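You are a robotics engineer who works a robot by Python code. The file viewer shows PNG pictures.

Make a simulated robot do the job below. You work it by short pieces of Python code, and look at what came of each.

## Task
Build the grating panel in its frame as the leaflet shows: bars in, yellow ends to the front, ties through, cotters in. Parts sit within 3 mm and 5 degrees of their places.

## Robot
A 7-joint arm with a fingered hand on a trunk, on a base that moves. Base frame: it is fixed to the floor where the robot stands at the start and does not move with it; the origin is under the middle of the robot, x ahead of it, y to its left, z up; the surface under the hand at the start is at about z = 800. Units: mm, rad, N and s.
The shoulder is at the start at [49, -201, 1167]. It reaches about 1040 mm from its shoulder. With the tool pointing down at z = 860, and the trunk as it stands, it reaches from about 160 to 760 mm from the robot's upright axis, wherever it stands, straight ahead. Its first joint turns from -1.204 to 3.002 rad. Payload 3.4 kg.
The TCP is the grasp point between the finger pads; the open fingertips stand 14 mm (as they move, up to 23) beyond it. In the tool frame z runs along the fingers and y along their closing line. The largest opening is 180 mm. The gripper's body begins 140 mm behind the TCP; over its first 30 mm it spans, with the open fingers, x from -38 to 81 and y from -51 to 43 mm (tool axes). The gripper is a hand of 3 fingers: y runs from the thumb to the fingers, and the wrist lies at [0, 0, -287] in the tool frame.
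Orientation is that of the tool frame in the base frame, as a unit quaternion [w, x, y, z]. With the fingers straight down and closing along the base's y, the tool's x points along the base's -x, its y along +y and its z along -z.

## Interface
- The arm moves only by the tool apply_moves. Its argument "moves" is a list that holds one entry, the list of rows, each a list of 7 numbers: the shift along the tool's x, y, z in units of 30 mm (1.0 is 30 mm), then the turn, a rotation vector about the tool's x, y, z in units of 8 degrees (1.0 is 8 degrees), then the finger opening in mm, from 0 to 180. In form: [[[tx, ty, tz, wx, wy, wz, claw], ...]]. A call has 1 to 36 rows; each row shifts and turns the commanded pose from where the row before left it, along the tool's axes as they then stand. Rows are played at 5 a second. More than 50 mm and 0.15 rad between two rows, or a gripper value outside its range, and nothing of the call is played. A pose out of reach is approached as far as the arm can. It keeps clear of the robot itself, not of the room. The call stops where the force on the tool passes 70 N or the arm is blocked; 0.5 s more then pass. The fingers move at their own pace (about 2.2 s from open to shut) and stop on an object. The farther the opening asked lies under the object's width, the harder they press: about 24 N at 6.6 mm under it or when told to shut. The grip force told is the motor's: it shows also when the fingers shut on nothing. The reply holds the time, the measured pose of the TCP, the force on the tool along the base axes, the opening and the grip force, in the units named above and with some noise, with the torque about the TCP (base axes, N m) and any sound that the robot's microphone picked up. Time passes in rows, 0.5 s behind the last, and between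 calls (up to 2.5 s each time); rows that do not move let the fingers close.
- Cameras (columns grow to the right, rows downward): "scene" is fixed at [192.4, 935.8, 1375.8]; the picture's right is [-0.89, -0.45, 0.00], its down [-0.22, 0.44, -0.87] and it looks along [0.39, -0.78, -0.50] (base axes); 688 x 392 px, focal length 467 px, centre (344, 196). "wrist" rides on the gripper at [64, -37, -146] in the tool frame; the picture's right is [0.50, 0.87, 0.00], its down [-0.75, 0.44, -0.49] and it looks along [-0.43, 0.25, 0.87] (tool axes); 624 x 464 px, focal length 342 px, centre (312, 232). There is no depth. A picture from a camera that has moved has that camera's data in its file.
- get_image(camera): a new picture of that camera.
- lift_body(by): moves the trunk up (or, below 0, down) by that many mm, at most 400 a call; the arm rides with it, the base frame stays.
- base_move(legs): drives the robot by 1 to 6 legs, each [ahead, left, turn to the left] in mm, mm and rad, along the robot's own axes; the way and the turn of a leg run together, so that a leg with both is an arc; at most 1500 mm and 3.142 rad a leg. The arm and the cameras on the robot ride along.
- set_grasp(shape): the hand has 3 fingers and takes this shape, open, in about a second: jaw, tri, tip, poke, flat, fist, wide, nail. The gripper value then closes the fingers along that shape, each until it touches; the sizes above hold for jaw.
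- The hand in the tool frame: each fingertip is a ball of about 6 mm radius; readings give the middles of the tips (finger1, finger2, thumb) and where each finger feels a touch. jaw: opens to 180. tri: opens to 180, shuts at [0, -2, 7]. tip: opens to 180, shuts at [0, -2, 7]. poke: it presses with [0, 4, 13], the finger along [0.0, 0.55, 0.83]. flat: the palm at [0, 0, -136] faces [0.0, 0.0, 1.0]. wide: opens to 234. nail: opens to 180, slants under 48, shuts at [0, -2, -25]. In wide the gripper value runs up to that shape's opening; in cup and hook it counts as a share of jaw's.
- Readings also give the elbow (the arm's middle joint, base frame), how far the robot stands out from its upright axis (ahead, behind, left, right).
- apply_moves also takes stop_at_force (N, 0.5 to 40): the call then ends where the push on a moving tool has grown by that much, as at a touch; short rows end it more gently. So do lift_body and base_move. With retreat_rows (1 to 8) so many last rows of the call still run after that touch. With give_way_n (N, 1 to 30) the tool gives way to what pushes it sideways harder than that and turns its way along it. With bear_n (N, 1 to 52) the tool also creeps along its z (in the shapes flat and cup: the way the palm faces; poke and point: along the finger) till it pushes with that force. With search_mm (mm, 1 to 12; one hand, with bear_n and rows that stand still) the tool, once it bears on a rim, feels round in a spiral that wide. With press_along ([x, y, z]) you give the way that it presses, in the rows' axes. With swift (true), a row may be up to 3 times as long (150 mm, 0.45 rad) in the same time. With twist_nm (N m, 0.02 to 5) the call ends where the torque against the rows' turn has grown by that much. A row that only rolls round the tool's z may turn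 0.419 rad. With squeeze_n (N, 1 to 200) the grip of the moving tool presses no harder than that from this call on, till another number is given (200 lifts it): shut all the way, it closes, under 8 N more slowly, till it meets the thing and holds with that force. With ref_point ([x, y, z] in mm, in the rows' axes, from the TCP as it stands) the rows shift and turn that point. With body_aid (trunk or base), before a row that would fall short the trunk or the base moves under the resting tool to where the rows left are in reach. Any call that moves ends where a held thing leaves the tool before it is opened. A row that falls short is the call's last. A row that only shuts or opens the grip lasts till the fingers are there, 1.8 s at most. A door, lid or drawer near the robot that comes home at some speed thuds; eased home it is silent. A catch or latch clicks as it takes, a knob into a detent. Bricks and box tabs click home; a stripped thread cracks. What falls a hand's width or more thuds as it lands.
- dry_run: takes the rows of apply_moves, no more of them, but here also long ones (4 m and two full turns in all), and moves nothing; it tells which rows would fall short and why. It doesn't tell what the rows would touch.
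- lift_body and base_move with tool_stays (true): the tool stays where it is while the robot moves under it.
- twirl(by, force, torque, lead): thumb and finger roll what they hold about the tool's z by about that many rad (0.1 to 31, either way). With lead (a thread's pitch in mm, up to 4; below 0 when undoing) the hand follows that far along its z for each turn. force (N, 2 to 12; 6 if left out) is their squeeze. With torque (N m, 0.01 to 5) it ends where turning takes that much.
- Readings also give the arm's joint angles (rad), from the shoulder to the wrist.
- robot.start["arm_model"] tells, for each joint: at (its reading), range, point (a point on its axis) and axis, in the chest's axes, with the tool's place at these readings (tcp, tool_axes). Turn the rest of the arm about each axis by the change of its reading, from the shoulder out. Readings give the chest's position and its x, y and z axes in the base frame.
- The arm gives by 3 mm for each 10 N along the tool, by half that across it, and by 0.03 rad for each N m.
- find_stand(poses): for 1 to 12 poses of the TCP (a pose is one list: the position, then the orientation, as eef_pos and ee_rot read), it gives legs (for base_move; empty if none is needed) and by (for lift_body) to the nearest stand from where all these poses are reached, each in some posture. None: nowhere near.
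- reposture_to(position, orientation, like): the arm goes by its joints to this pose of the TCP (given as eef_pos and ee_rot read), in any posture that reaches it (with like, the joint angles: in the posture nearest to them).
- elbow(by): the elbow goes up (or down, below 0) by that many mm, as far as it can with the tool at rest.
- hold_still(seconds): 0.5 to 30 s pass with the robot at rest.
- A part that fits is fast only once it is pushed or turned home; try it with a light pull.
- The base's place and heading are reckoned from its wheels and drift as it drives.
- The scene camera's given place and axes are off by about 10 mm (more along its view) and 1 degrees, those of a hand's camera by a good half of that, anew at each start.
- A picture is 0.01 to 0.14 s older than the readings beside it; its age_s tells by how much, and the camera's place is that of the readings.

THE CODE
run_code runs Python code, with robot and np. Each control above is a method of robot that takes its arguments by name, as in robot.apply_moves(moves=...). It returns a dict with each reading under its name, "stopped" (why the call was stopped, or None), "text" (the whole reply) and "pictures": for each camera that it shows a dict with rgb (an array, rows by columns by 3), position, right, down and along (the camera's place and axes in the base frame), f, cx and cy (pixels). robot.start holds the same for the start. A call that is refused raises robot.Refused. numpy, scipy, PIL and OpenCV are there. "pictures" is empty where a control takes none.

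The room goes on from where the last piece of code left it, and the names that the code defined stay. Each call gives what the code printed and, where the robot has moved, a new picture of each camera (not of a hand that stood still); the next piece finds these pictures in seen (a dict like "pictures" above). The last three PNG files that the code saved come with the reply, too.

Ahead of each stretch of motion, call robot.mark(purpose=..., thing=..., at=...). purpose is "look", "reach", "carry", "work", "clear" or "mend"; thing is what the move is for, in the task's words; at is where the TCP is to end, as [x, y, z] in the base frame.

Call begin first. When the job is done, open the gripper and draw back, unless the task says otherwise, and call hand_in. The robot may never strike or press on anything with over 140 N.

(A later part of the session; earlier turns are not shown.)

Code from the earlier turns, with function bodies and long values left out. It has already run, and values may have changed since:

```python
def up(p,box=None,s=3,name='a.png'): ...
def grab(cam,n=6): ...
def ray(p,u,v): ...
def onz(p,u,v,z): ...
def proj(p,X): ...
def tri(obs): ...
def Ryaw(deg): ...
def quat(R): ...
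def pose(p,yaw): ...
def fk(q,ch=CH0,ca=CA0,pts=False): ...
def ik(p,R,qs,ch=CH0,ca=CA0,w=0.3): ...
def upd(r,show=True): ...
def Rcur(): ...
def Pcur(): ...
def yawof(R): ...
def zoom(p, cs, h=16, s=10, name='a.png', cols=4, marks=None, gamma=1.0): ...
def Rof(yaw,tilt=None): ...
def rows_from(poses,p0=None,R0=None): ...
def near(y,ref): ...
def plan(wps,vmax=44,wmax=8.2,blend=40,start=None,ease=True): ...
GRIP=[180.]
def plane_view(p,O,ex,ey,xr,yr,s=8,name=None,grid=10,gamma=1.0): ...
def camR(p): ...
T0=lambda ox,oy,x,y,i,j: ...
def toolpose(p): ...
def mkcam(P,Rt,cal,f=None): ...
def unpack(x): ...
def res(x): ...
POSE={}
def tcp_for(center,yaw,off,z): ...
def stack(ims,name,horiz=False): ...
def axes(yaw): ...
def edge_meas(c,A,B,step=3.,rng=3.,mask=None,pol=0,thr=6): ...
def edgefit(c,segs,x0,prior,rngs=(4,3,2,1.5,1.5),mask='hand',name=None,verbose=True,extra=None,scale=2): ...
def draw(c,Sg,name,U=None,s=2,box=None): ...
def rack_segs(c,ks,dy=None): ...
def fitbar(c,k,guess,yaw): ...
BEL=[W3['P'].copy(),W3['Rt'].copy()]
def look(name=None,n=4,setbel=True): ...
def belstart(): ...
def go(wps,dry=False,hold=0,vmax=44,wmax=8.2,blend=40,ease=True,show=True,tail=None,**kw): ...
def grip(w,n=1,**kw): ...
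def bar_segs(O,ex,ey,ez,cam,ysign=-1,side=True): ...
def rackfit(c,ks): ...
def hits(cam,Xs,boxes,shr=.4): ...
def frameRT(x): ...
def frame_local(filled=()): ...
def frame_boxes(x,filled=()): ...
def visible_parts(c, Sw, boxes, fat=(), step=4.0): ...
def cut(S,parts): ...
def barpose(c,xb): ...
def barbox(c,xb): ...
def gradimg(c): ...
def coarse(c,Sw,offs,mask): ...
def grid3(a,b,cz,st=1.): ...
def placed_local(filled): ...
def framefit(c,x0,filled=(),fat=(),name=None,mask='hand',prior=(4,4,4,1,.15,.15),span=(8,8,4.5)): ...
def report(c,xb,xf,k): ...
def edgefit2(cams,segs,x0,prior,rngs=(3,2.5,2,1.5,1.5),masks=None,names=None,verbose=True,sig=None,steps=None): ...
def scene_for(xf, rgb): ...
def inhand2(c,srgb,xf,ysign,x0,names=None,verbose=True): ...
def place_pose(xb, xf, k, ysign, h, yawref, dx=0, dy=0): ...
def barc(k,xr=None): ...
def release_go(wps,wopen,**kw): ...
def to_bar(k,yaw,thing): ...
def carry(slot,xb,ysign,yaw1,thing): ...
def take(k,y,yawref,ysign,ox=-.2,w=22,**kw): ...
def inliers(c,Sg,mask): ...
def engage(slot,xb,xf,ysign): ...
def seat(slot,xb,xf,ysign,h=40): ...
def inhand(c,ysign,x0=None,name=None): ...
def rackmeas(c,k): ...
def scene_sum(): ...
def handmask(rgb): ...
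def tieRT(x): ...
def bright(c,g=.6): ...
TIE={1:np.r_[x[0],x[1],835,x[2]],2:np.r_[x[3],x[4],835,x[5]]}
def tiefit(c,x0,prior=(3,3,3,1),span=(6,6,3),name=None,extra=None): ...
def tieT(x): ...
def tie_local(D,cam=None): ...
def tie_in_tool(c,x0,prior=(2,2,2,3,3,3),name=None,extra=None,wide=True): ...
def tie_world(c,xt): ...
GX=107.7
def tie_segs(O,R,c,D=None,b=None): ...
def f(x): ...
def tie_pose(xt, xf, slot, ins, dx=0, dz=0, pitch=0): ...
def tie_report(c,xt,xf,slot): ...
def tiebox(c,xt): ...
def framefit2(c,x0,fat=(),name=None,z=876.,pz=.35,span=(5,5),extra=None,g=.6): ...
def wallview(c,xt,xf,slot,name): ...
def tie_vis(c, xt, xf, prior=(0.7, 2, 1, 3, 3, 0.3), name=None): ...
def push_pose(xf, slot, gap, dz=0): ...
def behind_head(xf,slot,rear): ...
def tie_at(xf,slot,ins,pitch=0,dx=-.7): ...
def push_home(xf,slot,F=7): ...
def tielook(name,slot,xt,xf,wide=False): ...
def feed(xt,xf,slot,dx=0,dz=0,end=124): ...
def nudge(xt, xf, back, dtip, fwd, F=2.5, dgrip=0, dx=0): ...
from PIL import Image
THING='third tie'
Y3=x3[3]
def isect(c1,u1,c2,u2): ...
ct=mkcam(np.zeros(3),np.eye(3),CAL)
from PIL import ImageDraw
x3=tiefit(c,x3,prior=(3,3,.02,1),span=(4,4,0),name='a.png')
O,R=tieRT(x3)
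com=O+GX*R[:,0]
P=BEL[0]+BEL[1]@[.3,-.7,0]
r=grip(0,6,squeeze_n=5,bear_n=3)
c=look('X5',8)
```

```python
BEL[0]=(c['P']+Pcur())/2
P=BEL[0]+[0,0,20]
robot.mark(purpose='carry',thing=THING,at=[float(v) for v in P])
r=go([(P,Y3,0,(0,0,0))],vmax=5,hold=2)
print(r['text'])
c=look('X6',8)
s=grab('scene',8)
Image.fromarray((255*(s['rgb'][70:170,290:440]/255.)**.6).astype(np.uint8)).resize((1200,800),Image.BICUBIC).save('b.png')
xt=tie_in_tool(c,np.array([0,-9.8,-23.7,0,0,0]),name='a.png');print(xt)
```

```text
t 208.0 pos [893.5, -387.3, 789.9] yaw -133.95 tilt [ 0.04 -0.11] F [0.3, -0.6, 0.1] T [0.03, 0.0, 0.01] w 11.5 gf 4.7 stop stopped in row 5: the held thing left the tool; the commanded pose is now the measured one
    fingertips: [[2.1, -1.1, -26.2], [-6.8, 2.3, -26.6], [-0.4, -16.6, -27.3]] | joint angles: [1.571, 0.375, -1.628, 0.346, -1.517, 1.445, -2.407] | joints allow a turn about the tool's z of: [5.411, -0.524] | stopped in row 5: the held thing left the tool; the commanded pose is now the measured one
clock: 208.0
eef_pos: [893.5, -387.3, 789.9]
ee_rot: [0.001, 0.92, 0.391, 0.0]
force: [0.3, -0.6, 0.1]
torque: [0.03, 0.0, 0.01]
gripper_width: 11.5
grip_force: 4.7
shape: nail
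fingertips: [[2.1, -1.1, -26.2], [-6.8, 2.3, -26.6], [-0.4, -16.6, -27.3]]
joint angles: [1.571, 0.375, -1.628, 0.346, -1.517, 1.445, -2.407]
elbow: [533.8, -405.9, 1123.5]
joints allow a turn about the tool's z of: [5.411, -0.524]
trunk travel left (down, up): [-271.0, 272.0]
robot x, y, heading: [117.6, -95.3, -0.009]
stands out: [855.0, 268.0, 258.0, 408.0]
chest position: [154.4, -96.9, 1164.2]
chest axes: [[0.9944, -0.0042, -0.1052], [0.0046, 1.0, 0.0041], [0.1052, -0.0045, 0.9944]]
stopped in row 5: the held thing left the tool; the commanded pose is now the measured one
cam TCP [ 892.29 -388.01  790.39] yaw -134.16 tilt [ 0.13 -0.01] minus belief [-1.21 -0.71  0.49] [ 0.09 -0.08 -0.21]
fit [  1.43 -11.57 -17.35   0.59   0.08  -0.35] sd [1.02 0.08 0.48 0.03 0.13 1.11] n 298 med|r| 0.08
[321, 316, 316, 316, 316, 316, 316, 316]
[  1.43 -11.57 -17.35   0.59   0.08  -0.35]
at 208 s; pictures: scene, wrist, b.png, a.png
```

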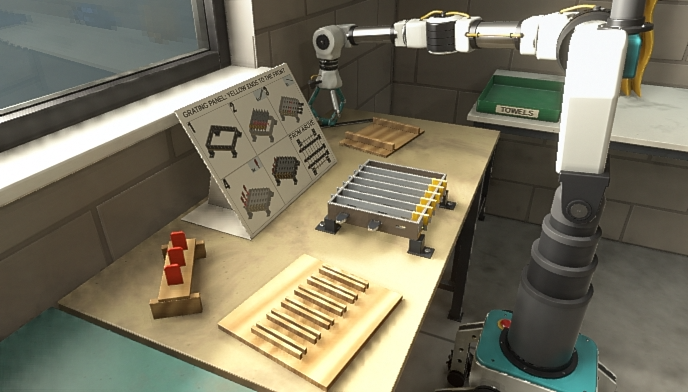

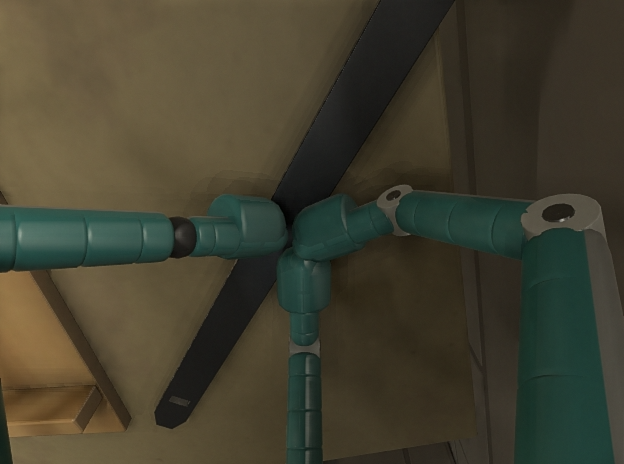

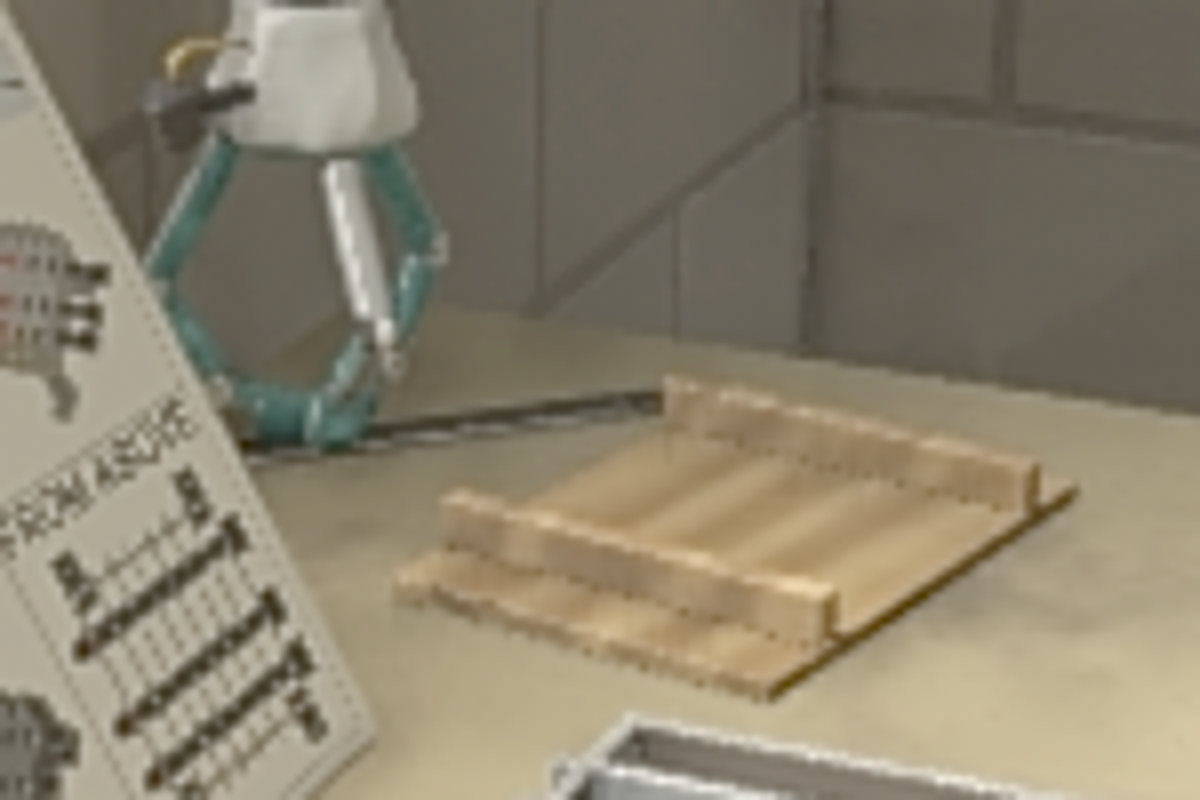

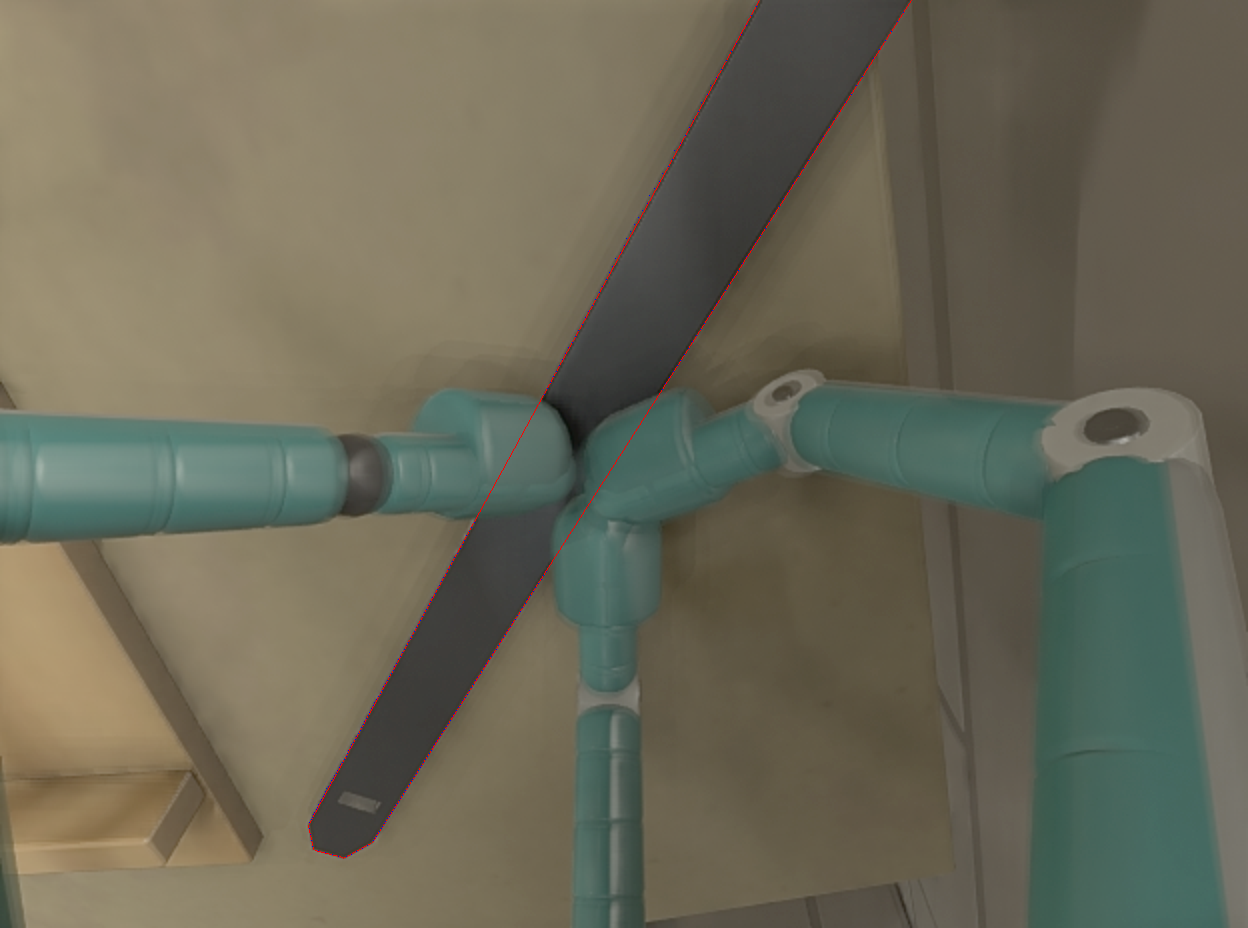

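```python
for k,z in (('X4',-8.45),('X5',-22.7),('X6',-15.)):
    cc=POSE[k]
    x=tie_in_tool(cc,np.array([0,-9.8,z,0,0,0]),prior=(3,3,3,3,.05,.05),wide=False);print(k,x,cc['P'],cc['read'][0])
    x=tie_in_tool(cc,np.array([0,-9.8,z,0,0,0]),prior=(3,3,.02,3,.05,.05),wide=False);print(k,'fixed z',x,cc['tips'].tolist())
cc=POSE['X5']
im=Image.fromarray((255*(cc['rgb']/255.)**.45).astype(np.uint8)).resize((624*6,464*6),Image.BICUBIC)
d=ImageDraw.Draw(im)
for t in cc['tips']:
    u=proj(ct,t)*6;rr=6*ct['f']/((t-ct['position'])@ct['along'])*6;d.ellipse([u[0]-rr,u[1]-rr,u[0]+rr,u[1]+rr],outline=(255,0,0))
im.crop((1000,1000,2400,2000)).save('a.png')
print(robot.start['text'][:3000])
```

```text
fit [  2.71  -8.6  -11.85   0.04   0.     0.  ] sd [0.43 0.04 0.17 0.01 0.05 0.05] n 350 med|r| 0.09
[371, 371, 371, 352, 336]
X4 [  2.71  -8.6  -11.85   0.04   0.     0.  ] [ 893.09 -388.19  796.56] [ 892.8 -387.8  796.2]
fit [ 2.05 -7.75 -8.48 -0.27 -1.06  0.09] sd [0.32 0.02 0.02 0.02 0.05 0.05] n 337 med|r| 0.24
[280, 231, 231, 231, 182]
X4 fixed z [ 2.05 -7.75 -8.48 -0.27 -1.06  0.09] [[25.2, 13.5, -25.3], [-24.5, 14.7, -25.7], [0.4, -27.8, -24.5]]
fit [  0.45 -10.36 -25.49   0.19  -0.02   0.  ] sd [0.43 0.03 0.14 0.01 0.05 0.05] n 326 med|r| 0.07
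[353, 353, 353, 324, 300]
X5 [  0.45 -10.36 -25.49   0.19  -0.02   0.  ] [ 894.28 -386.4   782.91] [ 892.5 -387.9  781.3]
fit [  0.68  -9.65 -22.73  -0.11  -1.04   0.09] sd [0.34 0.02 0.02 0.02 0.05 0.05] n 319 med|r| 0.26
[277, 222, 218, 217, 184]
X5 fixed z [  0.68  -9.65 -22.73  -0.11  -1.04   0.09] [[4.4, 6.6, -25.0], [-7.8, 6.0, -26.3], [-0.4, -22.9, -26.4]]
fit [  1.36 -11.53 -17.14   0.57   0.02   0.  ] sd [0.45 0.04 0.17 0.01 0.05 0.05] n 298 med|r| 0.08
[318, 318, 315, 308, 282]
X6 [  1.36 -11.53 -17.14   0.57   0.02   0.  ] [ 892.29 -388.01  790.39] [ 893.5 -387.3  789.9]
fit [  2.82 -11.02 -15.01   0.3   -1.01   0.03] sd [0.33 0.02 0.02 0.01 0.05 0.05] n 296 med|r| 0.10
[305, 254, 254, 253, 202]
X6 fixed z [  2.82 -11.02 -15.01   0.3   -1.01   0.03] [[2.1, -1.1, -26.2], [-6.8, 2.3, -26.6], [-0.4, -16.6, -27.3]]
clock: 0.0
eef_pos: [439.9, 59.7, 1056.3]
ee_rot: [0.0, 0.001, 1.0, 0.001]
force: [0.7, -0.2, -0.1]
torque: [0.01, 0.04, 0.02]
gripper_width: 179.8
grip_force: 0.0
shape: jaw
fingertips: [[83.0, 47.5, 6.3], [-83.6, 48.2, 6.7], [0.2, -94.9, 6.6]]
joint angles: [1.857, 0.288, -1.337, 1.656, -1.36, 1.838, 2.99]
elbow: [418.4, -282.5, 1246.7]
trunk travel left (down, up): [-275.0, 267.0]
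robot x, y, heading: [1.7, 1.8, -0.001]
stands out: [549.0, 256.0, 239.0, 353.0]
chest position: [33.5, -2.9, 1168.0]
chest axes: [[0.995, 0.0002, -0.0995], [0.0, 1.0, 0.0023], [0.0995, -0.0023, 0.995]]
at 208 s; pictures: a.png
```

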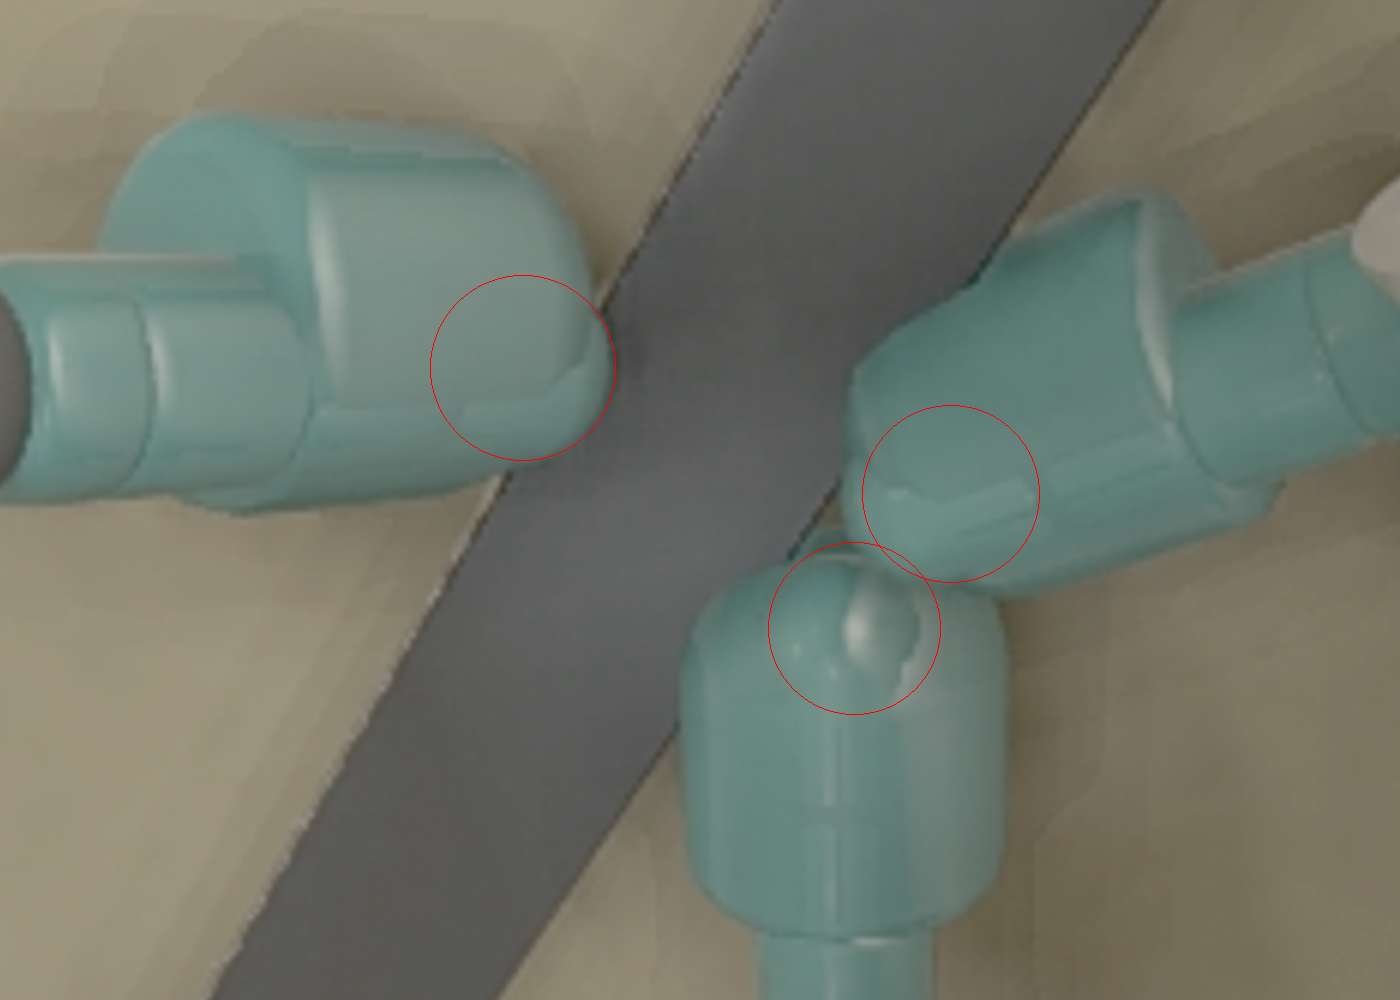

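```python
c=POSE['X6'];BEL[0]=(c['P']+c['read'][0])/2;BEL[1]=c['Rt'].copy();GRIP[0]=11.5
P=BEL[0]+BEL[1]@[0.5,-11.2+7.3,0];P[2]=783.5
robot.mark(purpose='mend',thing=THING,at=[float(v) for v in P])
p0=BEL[0]+BEL[1]@[0.5,-11.2+7.3,0]+[0,0,1]
rows=rows_from([(p0,Ryaw(Y3+.3),42)],BEL[0],BEL[1])+[[0,0,0,0,0,0,42]]*2+rows_from([((p0+P)/2,Ryaw(Y3+.3),42),(P,Ryaw(Y3+.3),42)],p0,Ryaw(Y3+.3))
r=upd(robot.apply_moves(moves=[rows],squeeze_n=14,stop_at_force=4))
r=grip(42,2,bear_n=8)
BEL[0]=Pcur();BEL[1]=Rcur()
c=look('X7',8)
x=tie_in_tool(c,np.array([0,-7.5,-25,0,0,0]),prior=(3,3,3,3,.05,.05),wide=False,name='a.png')
```

```text
t 209.8 pos [891.3, -384.4, 784.7] yaw -133.59 tilt [0. 0.] F [-0.2, 0.5, 0.5] T [-0.01, 0.02, -0.01] w 42.0 gf 0.1 stop None
    fingertips: [[23.6, 14.4, -24.9], [-23.4, 14.2, -25.5], [-0.7, -27.5, -25.0]] | joint angles: [1.564, 0.382, -1.628, 0.368, -1.518, 1.438, -2.4] | joints allow a turn about the tool's z of: [5.411, -0.524]
t 210.8 pos [890.6, -384.0, 781.0] yaw -133.59 tilt [-0.05  0.11] F [-0.7, -0.3, 5.9] T [0.07, 0.08, 0.05] w 42.8 gf 0.0 stop None
    mean force: [-0.93, -0.26, 3.36] | fingertips: [[23.6, 14.4, -24.9], [-23.4, 14.2, -25.5], [0.2, -27.2, -26.0]] | touch: [[20.0, 13.3, -18.5], [-20.7, 12.6, -19.2], [0.6, -26.0, -18.9]] | joint angles: [1.557, 0.374, -1.627, 0.347, -1.515, 1.433, -2.412] | joints allow a turn about the tool's z of: [5.411, -0.524]
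cam TCP [ 890.86 -384.91  781.39] yaw -133.64 tilt [0.05 0.24] minus belief [ 0.26 -0.91  0.39] [ 0.13 -0.09 -0.05]
fit [  0.24  -7.42 -25.6    0.13  -0.03   0.  ] sd [0.42 0.03 0.13 0.01 0.05 0.05] n 365 med|r| 0.07
[397, 397, 397, 370, 337]
at 211 s; pictures: scene, wrist, a.png
```

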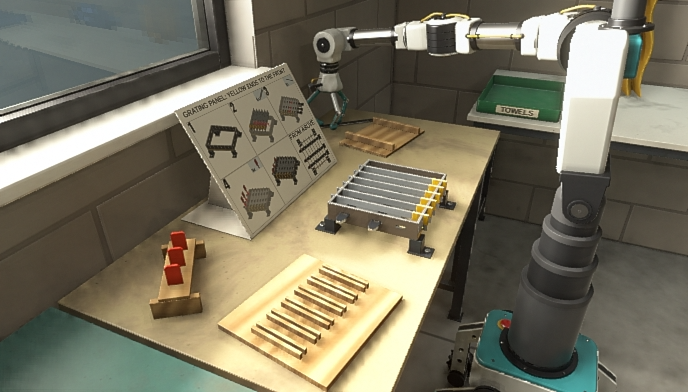

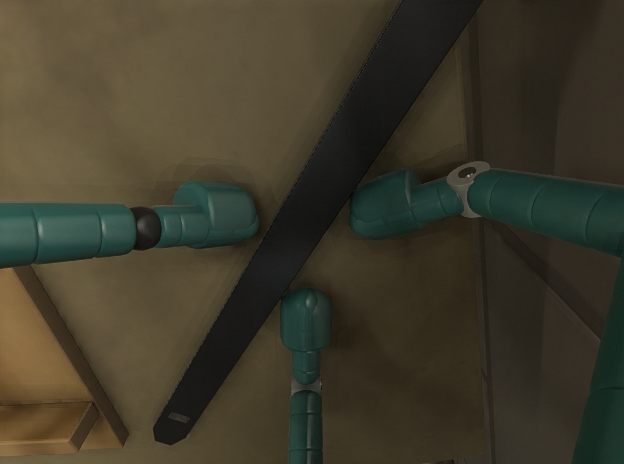

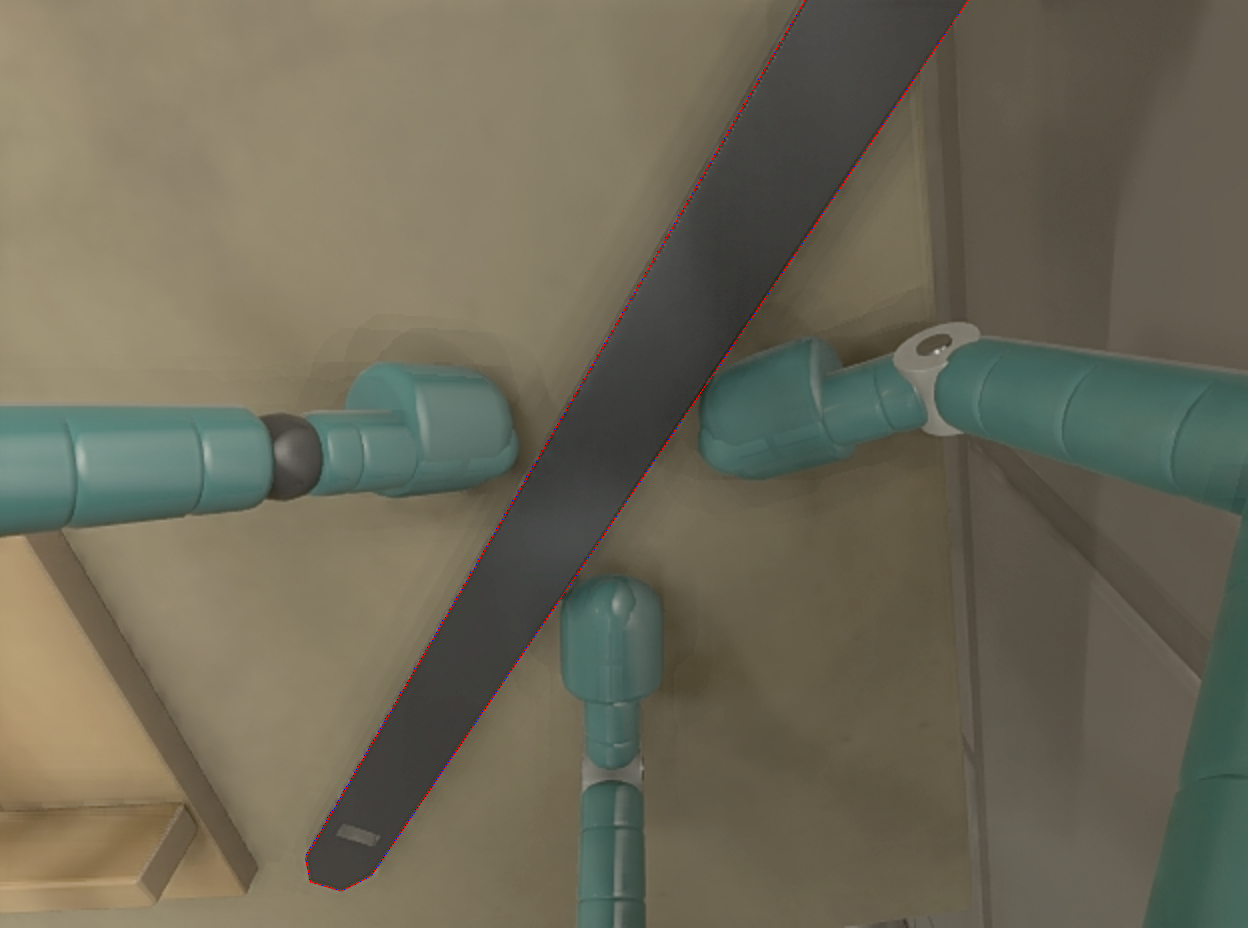

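```python
r=grip(0,5,squeeze_n=14,bear_n=8)
BEL[0]=Pcur();BEL[1]=Rcur()
c=look('X8',8)
x=tie_in_tool(c,np.array([0,-9,-25.5,0,0,0]),prior=(3,3,3,3,.05,.05),wide=False)
im=Image.fromarray((255*(c['rgb']/255.)**.45).astype(np.uint8)).resize((624*6,464*6),Image.BICUBIC)
d=ImageDraw.Draw(im)
for t in c['tips']:
    u=proj(ct,t)*6;rr=6*ct['f']/((t-ct['position'])@ct['along'])*6;d.ellipse([u[0]-rr,u[1]-rr,u[0]+rr,u[1]+rr],outline=(255,0,0))
im.crop((1000,1000,2400,2000)).save('a.png')
```

```text
t 212.4 pos [892.0, -383.8, 782.2] yaw -133.59 tilt [0.06 0.15] F [2.2, -0.4, 8.1] T [0.1, 0.07, -0.02] w 24.4 gf 0.0 stop None
    mean force: [0.07, 0.45, 7.67] | fingertips: [[9.7, 8.0, -25.0], [-14.5, 9.5, -25.5], [0.0, -21.1, -26.1]] | touch: [[9.9, 3.8, -19.5], -, [0.3, -18.9, -20.8]] | joint angles: [1.555, 0.372, -1.627, 0.342, -1.515, 1.431, -2.414] | joints allow a turn about the tool's z of: [5.411, -0.524]
cam TCP [ 892.57 -383.48  781.66] yaw -133.59 tilt [0.07 0.26] minus belief [ 0.57  0.32 -0.54] [ 0.11 -0.01 -0.01]
fit [ -1.35  -8.26 -25.61   0.22  -0.06  -0.  ] sd [0.44 0.03 0.14 0.01 0.05 0.05] n 327 med|r| 0.06
[358, 358, 358, 335, 292]
at 212 s; pictures: scene, wrist, a.png
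```

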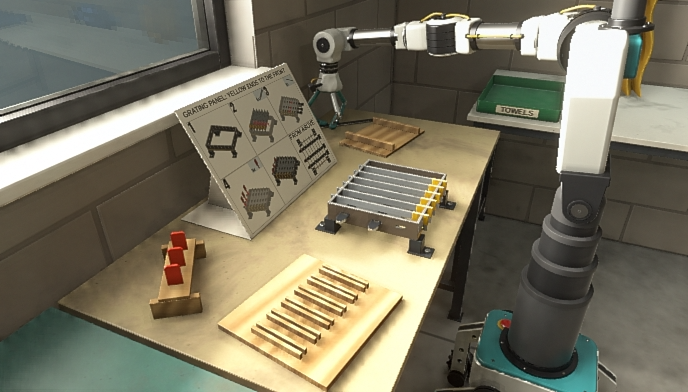

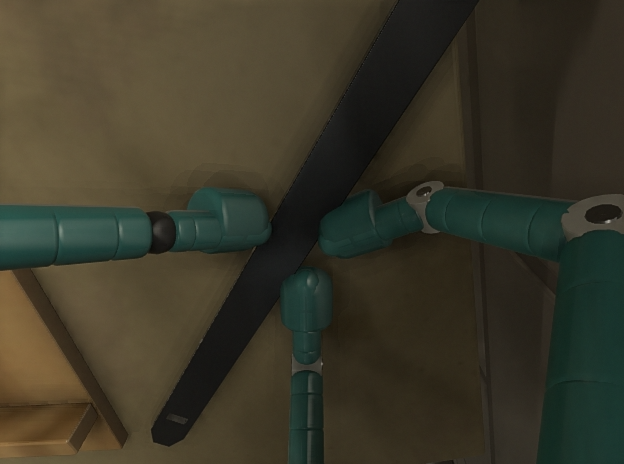

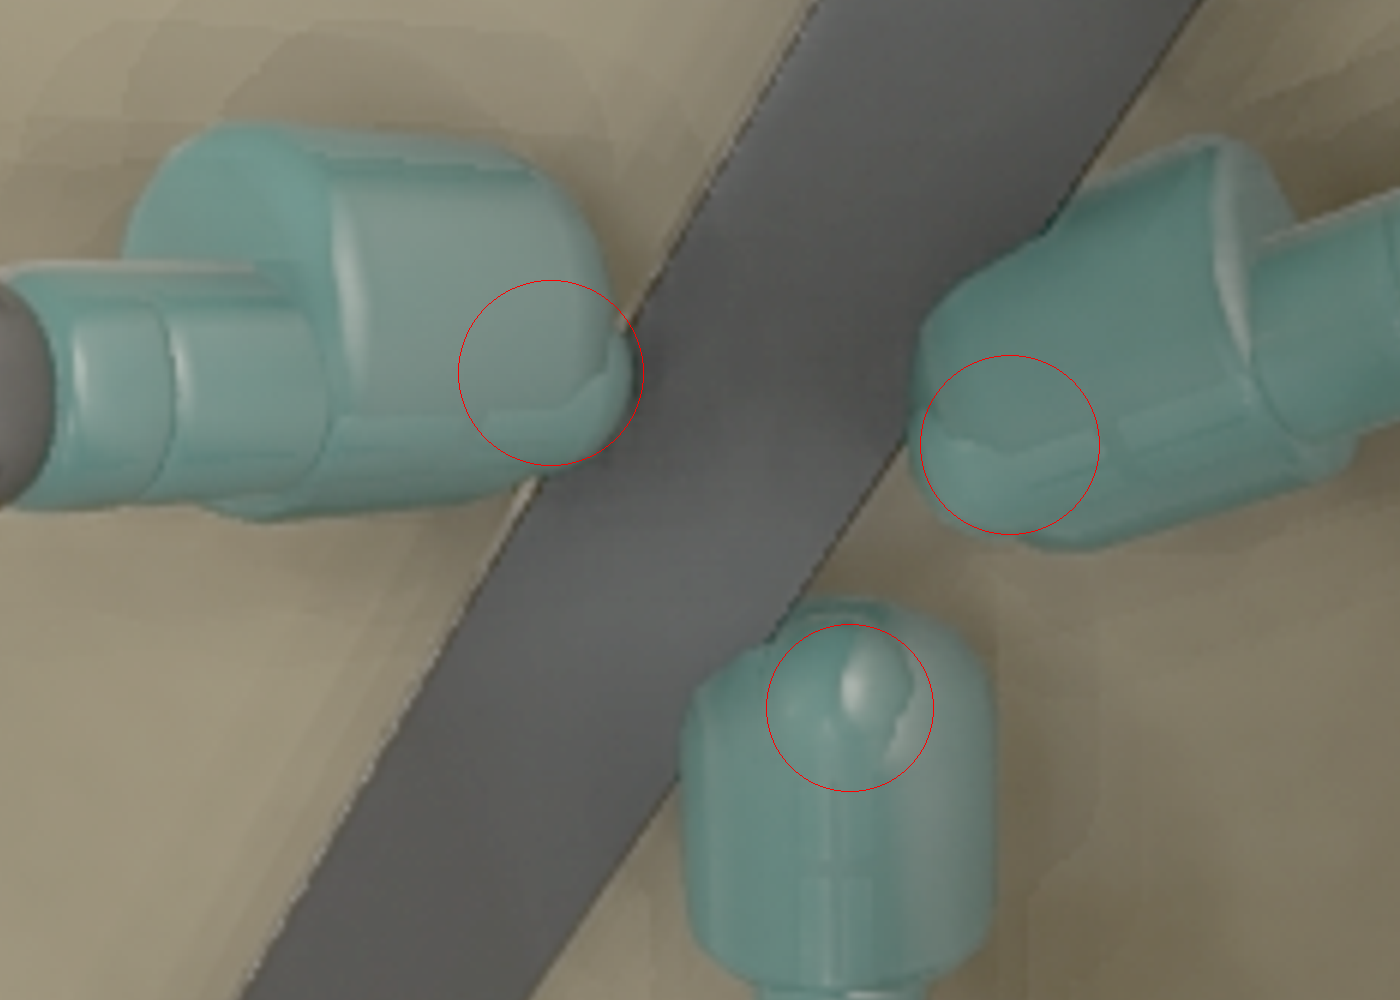

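```python
r=grip(0,4,bear_n=8)
BEL[0]=Pcur();BEL[1]=Rcur()
c=look('X9',8)
x=tie_in_tool(c,np.array([0,-9,-25.5,0,0,0]),prior=(3,3,3,3,1,3),wide=False)
def tipview(c,name='a.png'):
    im=Image.fromarray((255*(c['rgb']/255.)**.45).astype(np.uint8)).resize((624*6,464*6),Image.BICUBIC)
    d=ImageDraw.Draw(im)
    for t in c['tips']:
        u=proj(ct,t)*6;rr=6*ct['f']/((t-ct['position'])@ct['along'])*6;d.ellipse([u[0]-rr,u[1]-rr,u[0]+rr,u[1]+rr],outline=(255,0,0))
    im.crop((1000,1000,2400,2000)).save(name)
tipview(c)
```

```text
t 213.8 pos [891.4, -384.3, 780.0] yaw -133.59 tilt [-0.05  0.11] F [0.4, 1.0, 5.2] T [0.06, 0.06, 0.01] w 22.7 gf 5.3 stop None
    mean force: [2.79, -0.34, 7.58] | fingertips: [[5.0, 5.3, -24.6], [-9.5, 5.3, -27.1], [-0.7, -21.4, -25.9]] | touch: [[3.1, 2.2, -20.0], [-8.0, 1.0, -22.5], [-0.4, -20.5, -22.6]] | joint angles: [1.555, 0.374, -1.627, 0.347, -1.515, 1.433, -2.41] | joints allow a turn about the tool's z of: [5.411, -0.524]
cam TCP [ 890.68 -384.47  781.  ] yaw -133.55 tilt [0.05 0.15] minus belief [-0.72 -0.17  1.  ] [ 0.05 -0.09  0.04]
fit [ -0.94  -9.79 -26.14   0.14  -0.13   0.27] sd [1.11 0.09 0.47 0.03 0.11 1.06] n 325 med|r| 0.07
[358, 358, 358, 358, 358]
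at 214 s; pictures: scene, wrist, a.png
```

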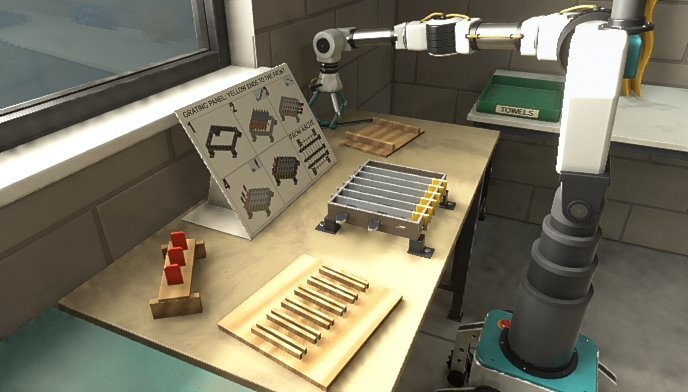

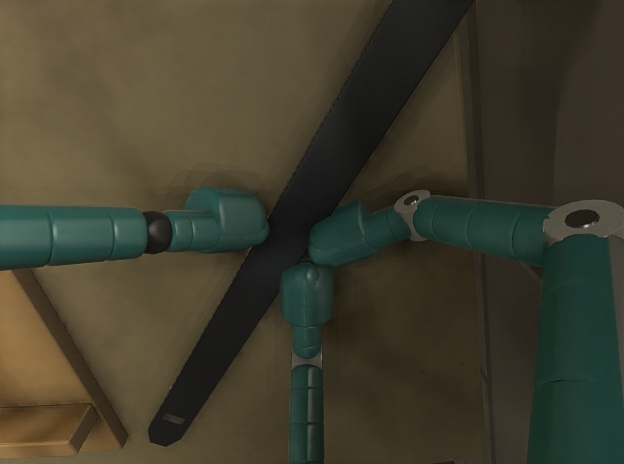

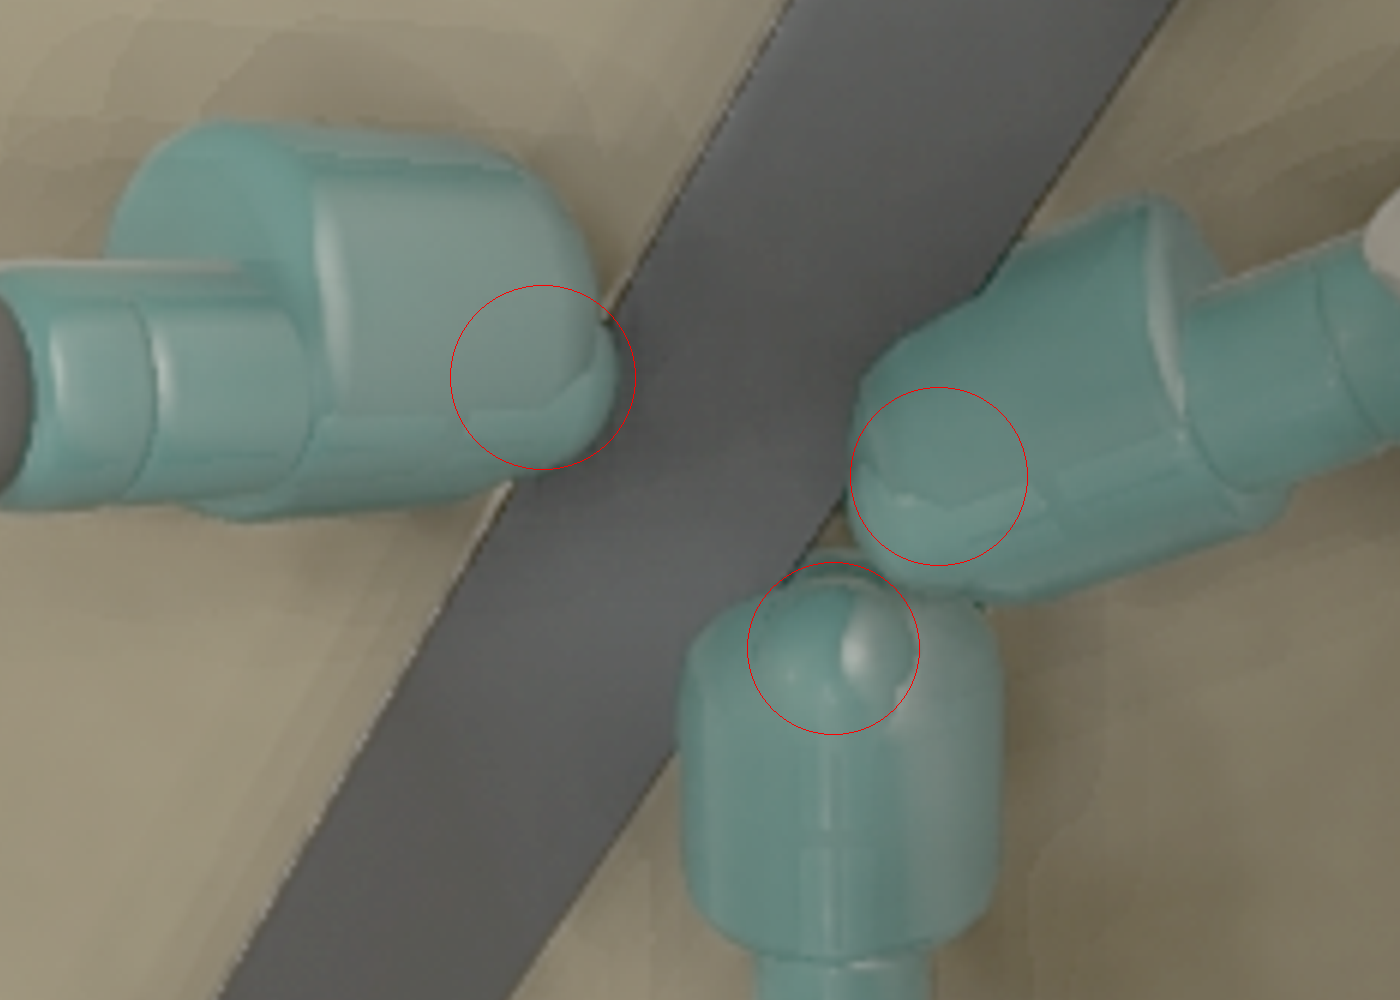

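```python
r=grip(0,7,bear_n=6,squeeze_n=14)
BEL[0]=Pcur();BEL[1]=Rcur()
c=look('XA',8)
x=tie_in_tool(c,np.array([0,-9,-25.5,0,0,0]),prior=(3,3,3,3,1,3),wide=False)
tipview(c)
```

```text
t 215.6 pos [891.5, -384.1, 779.8] yaw -133.48 tilt [0.06 0.15] F [0.2, -0.5, 5.3] T [0.04, 0.05, 0.06] w 22.8 gf 5.0 stop None
    mean force: [0.56, 0.04, 6.01] | fingertips: [[5.1, 6.2, -25.8], [-9.5, 5.3, -27.1], [-0.6, -21.9, -27.1]] | touch: [[3.5, 2.2, -20.6], [-9.0, 1.4, -21.7], [0.0, -19.4, -22.8]] | joint angles: [1.555, 0.372, -1.627, 0.344, -1.515, 1.431, -2.414] | joints allow a turn about the tool's z of: [5.411, -0.524]
cam TCP [ 890.79 -384.28  780.89] yaw -133.49 tilt [0.06 0.15] minus belief [-0.71 -0.18  1.09] [ 0.   -0.   -0.01]
fit [ -1.33  -9.76 -26.42   0.1   -0.1    0.  ] sd [1.12 0.09 0.48 0.03 0.11 1.05] n 324 med|r| 0.07
[358, 357, 357, 357, 356]
at 216 s; pictures: scene, wrist, a.png
```

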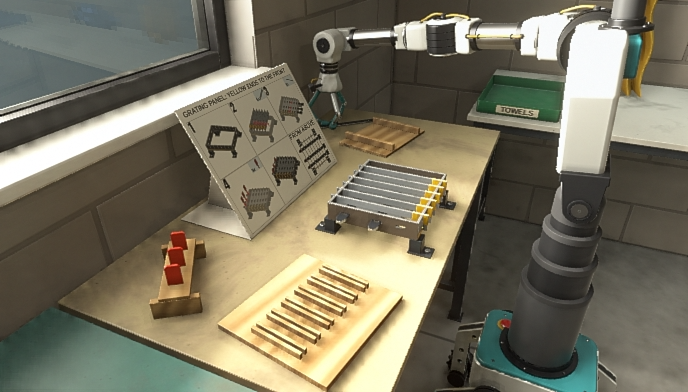

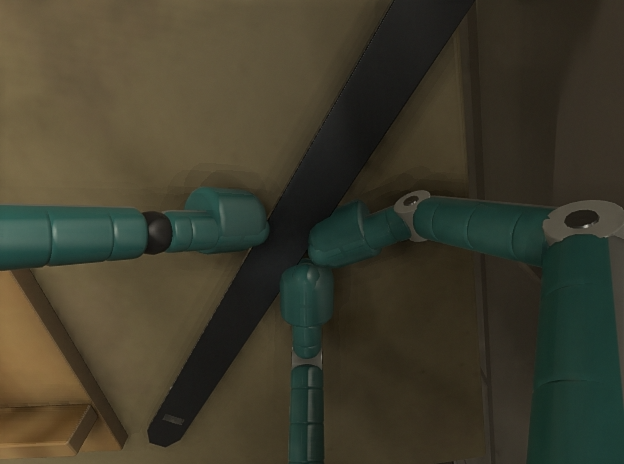

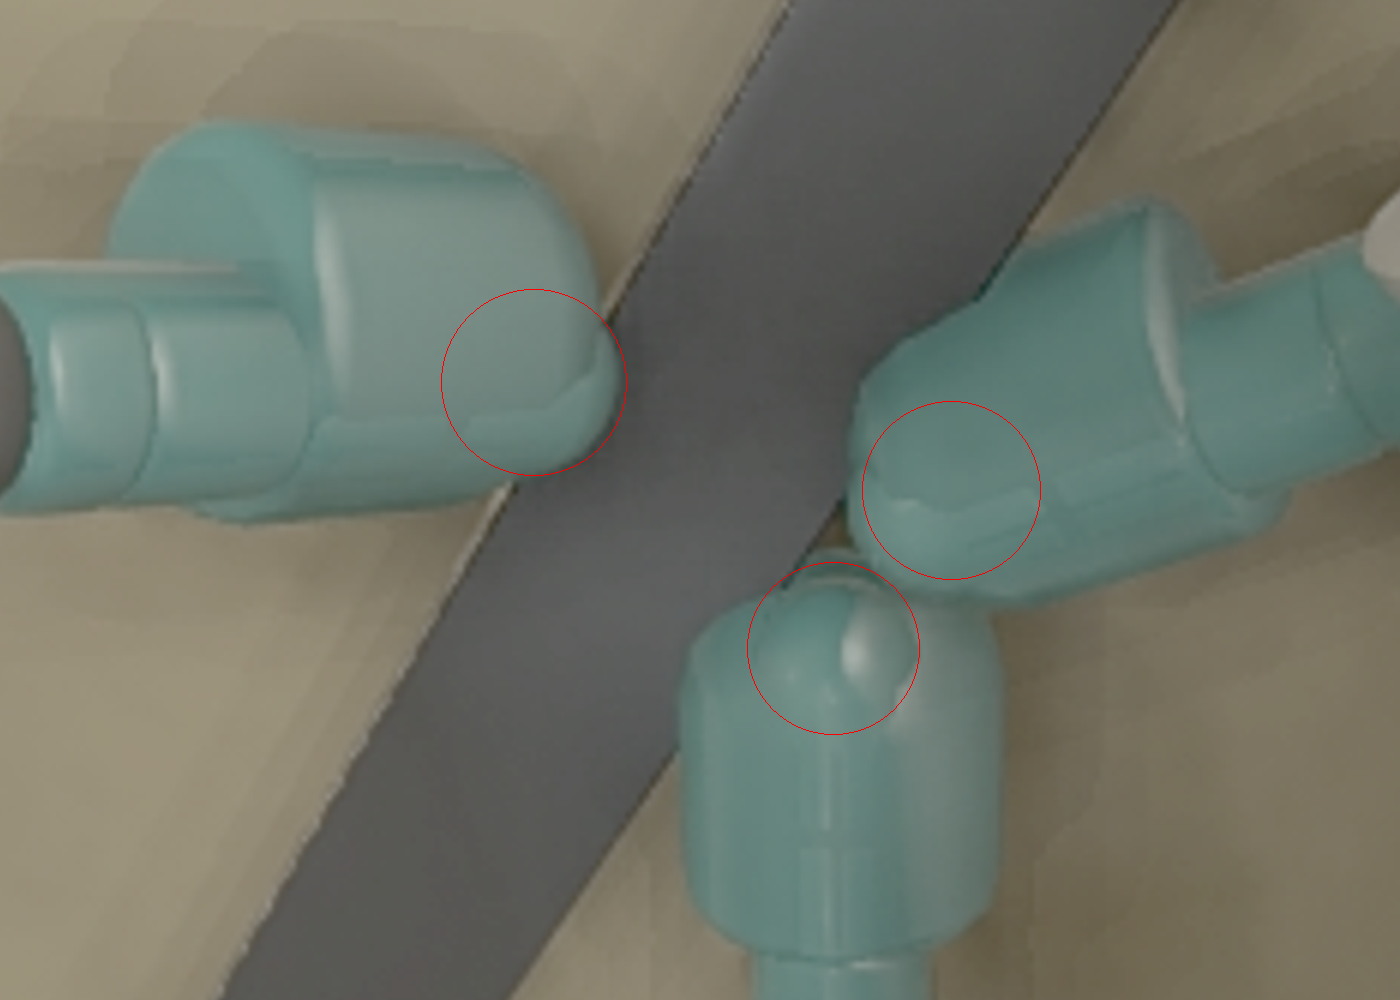

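```python
r=grip(0,7,bear_n=1,squeeze_n=16)
BEL[0]=Pcur();BEL[1]=Rcur()
c=look('XB',8)
x=tie_in_tool(c,np.array([0,-9,-25.5,0,0,0]),prior=(3,3,3,3,1,3),wide=False)
tipview(c)
```

```text
t 217.2 pos [891.0, -383.6, 780.6] yaw -133.48 tilt [0. 0.] F [0.6, 1.0, 1.2] T [0.02, 0.04, -0.03] w 22.3 gf 4.9 stop None
    mean force: [1.28, -0.14, 2.88] | fingertips: [[4.7, 5.9, -24.9], [-9.5, 5.3, -27.1], [0.2, -23.6, -26.6]] | touch: [[3.1, 0.9, -19.6], [-7.6, -0.2, -20.9], [0.6, -19.2, -23.4]] | joint angles: [1.559, 0.377, -1.628, 0.356, -1.517, 1.435, -2.409] | joints allow a turn about the tool's z of: [5.411, -0.524]
cam TCP [ 890.71 -384.85  782.24] yaw -133.64 tilt [-0.09  0.15] minus belief [-0.29 -1.25  1.64] [ 0.15  0.09 -0.15]
fit [ -0.98 -10.31 -25.42   0.07   0.03   0.17] sd [1.11 0.09 0.48 0.03 0.11 1.08] n 324 med|r| 0.07
[356, 355, 355, 355, 355]
at 217 s; pictures: scene, wrist, a.png
```

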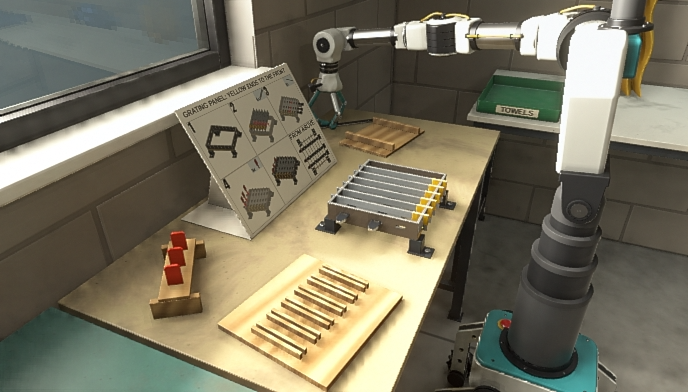

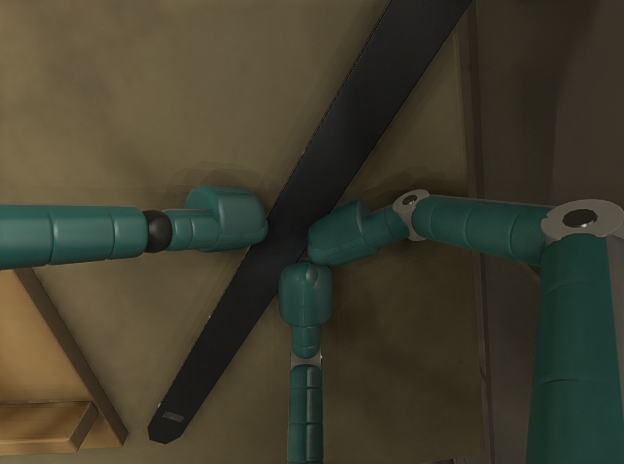

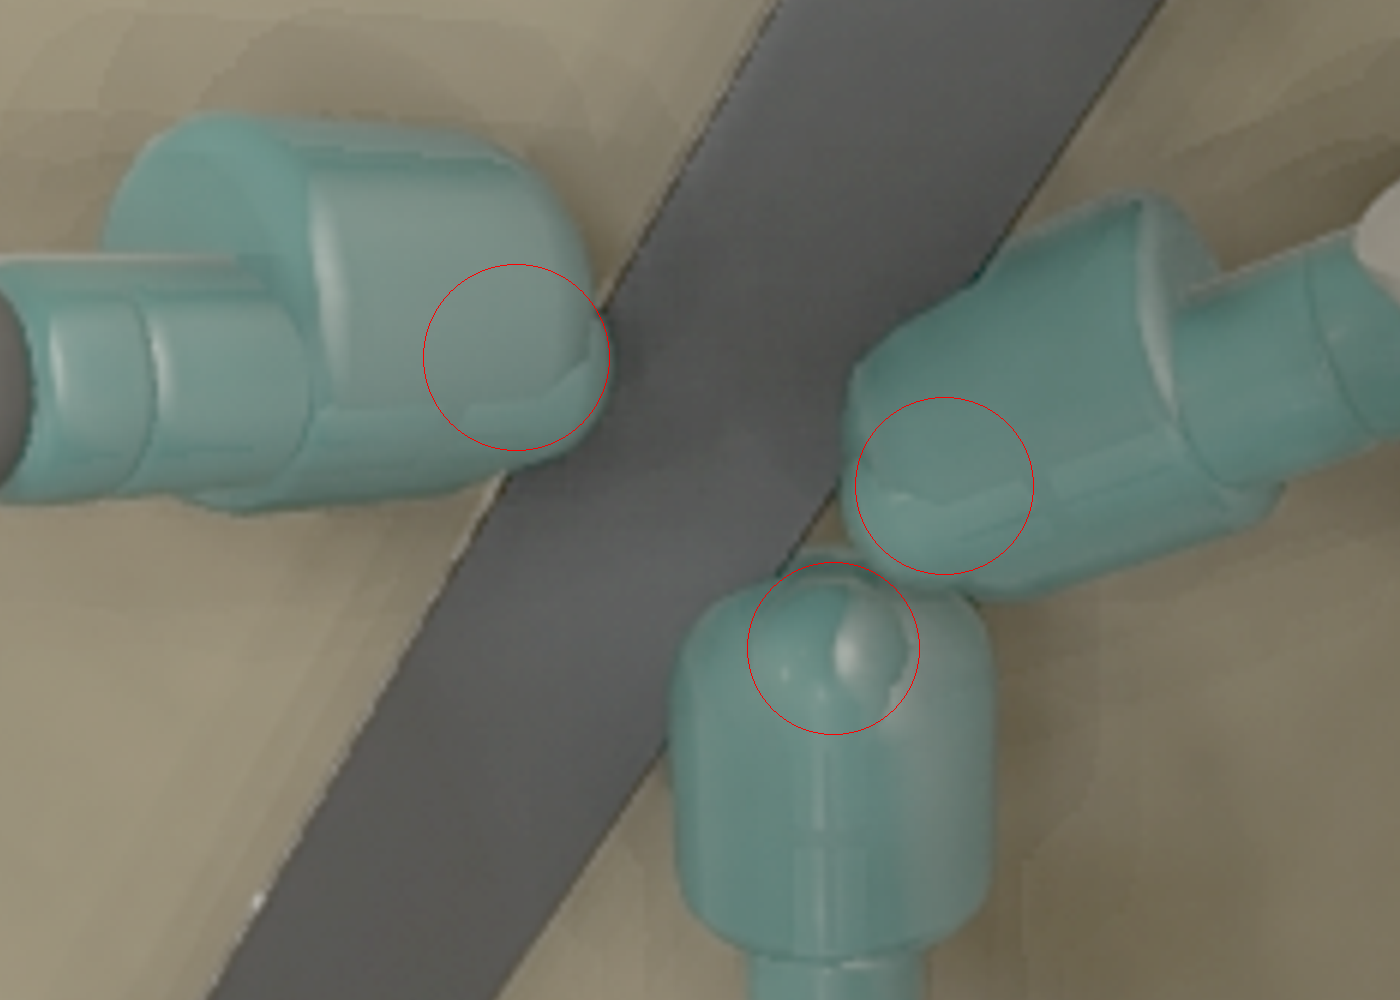

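```python
print(TIE)
zr=TIE[1][2]-5
ims=[np.array(plane_view(POSE[k],np.array([800,-400,z]),np.array([0,-1.,0]),np.array([-1.,0,0]),(-160,200),(-180,200),1.9,None,grid=20,gamma=.6)) for k,z in (('X1',800),('X1',zr),('T1',zr),('U1',810))]
Image.fromarray(np.hstack(ims[:2])).save('a.png');Image.fromarray(np.hstack(ims[2:])).save('b.png')
```

```text
{1: array([ 612.75, -464.85,  835.  ,   81.  ]), 2: array([ 669.22, -473.8 ,  835.  ,   81.05]), 3: array([ 865.52, -254.71,  802.94,  247.1 ])}
at 217 s; pictures: a.png, b.png
```

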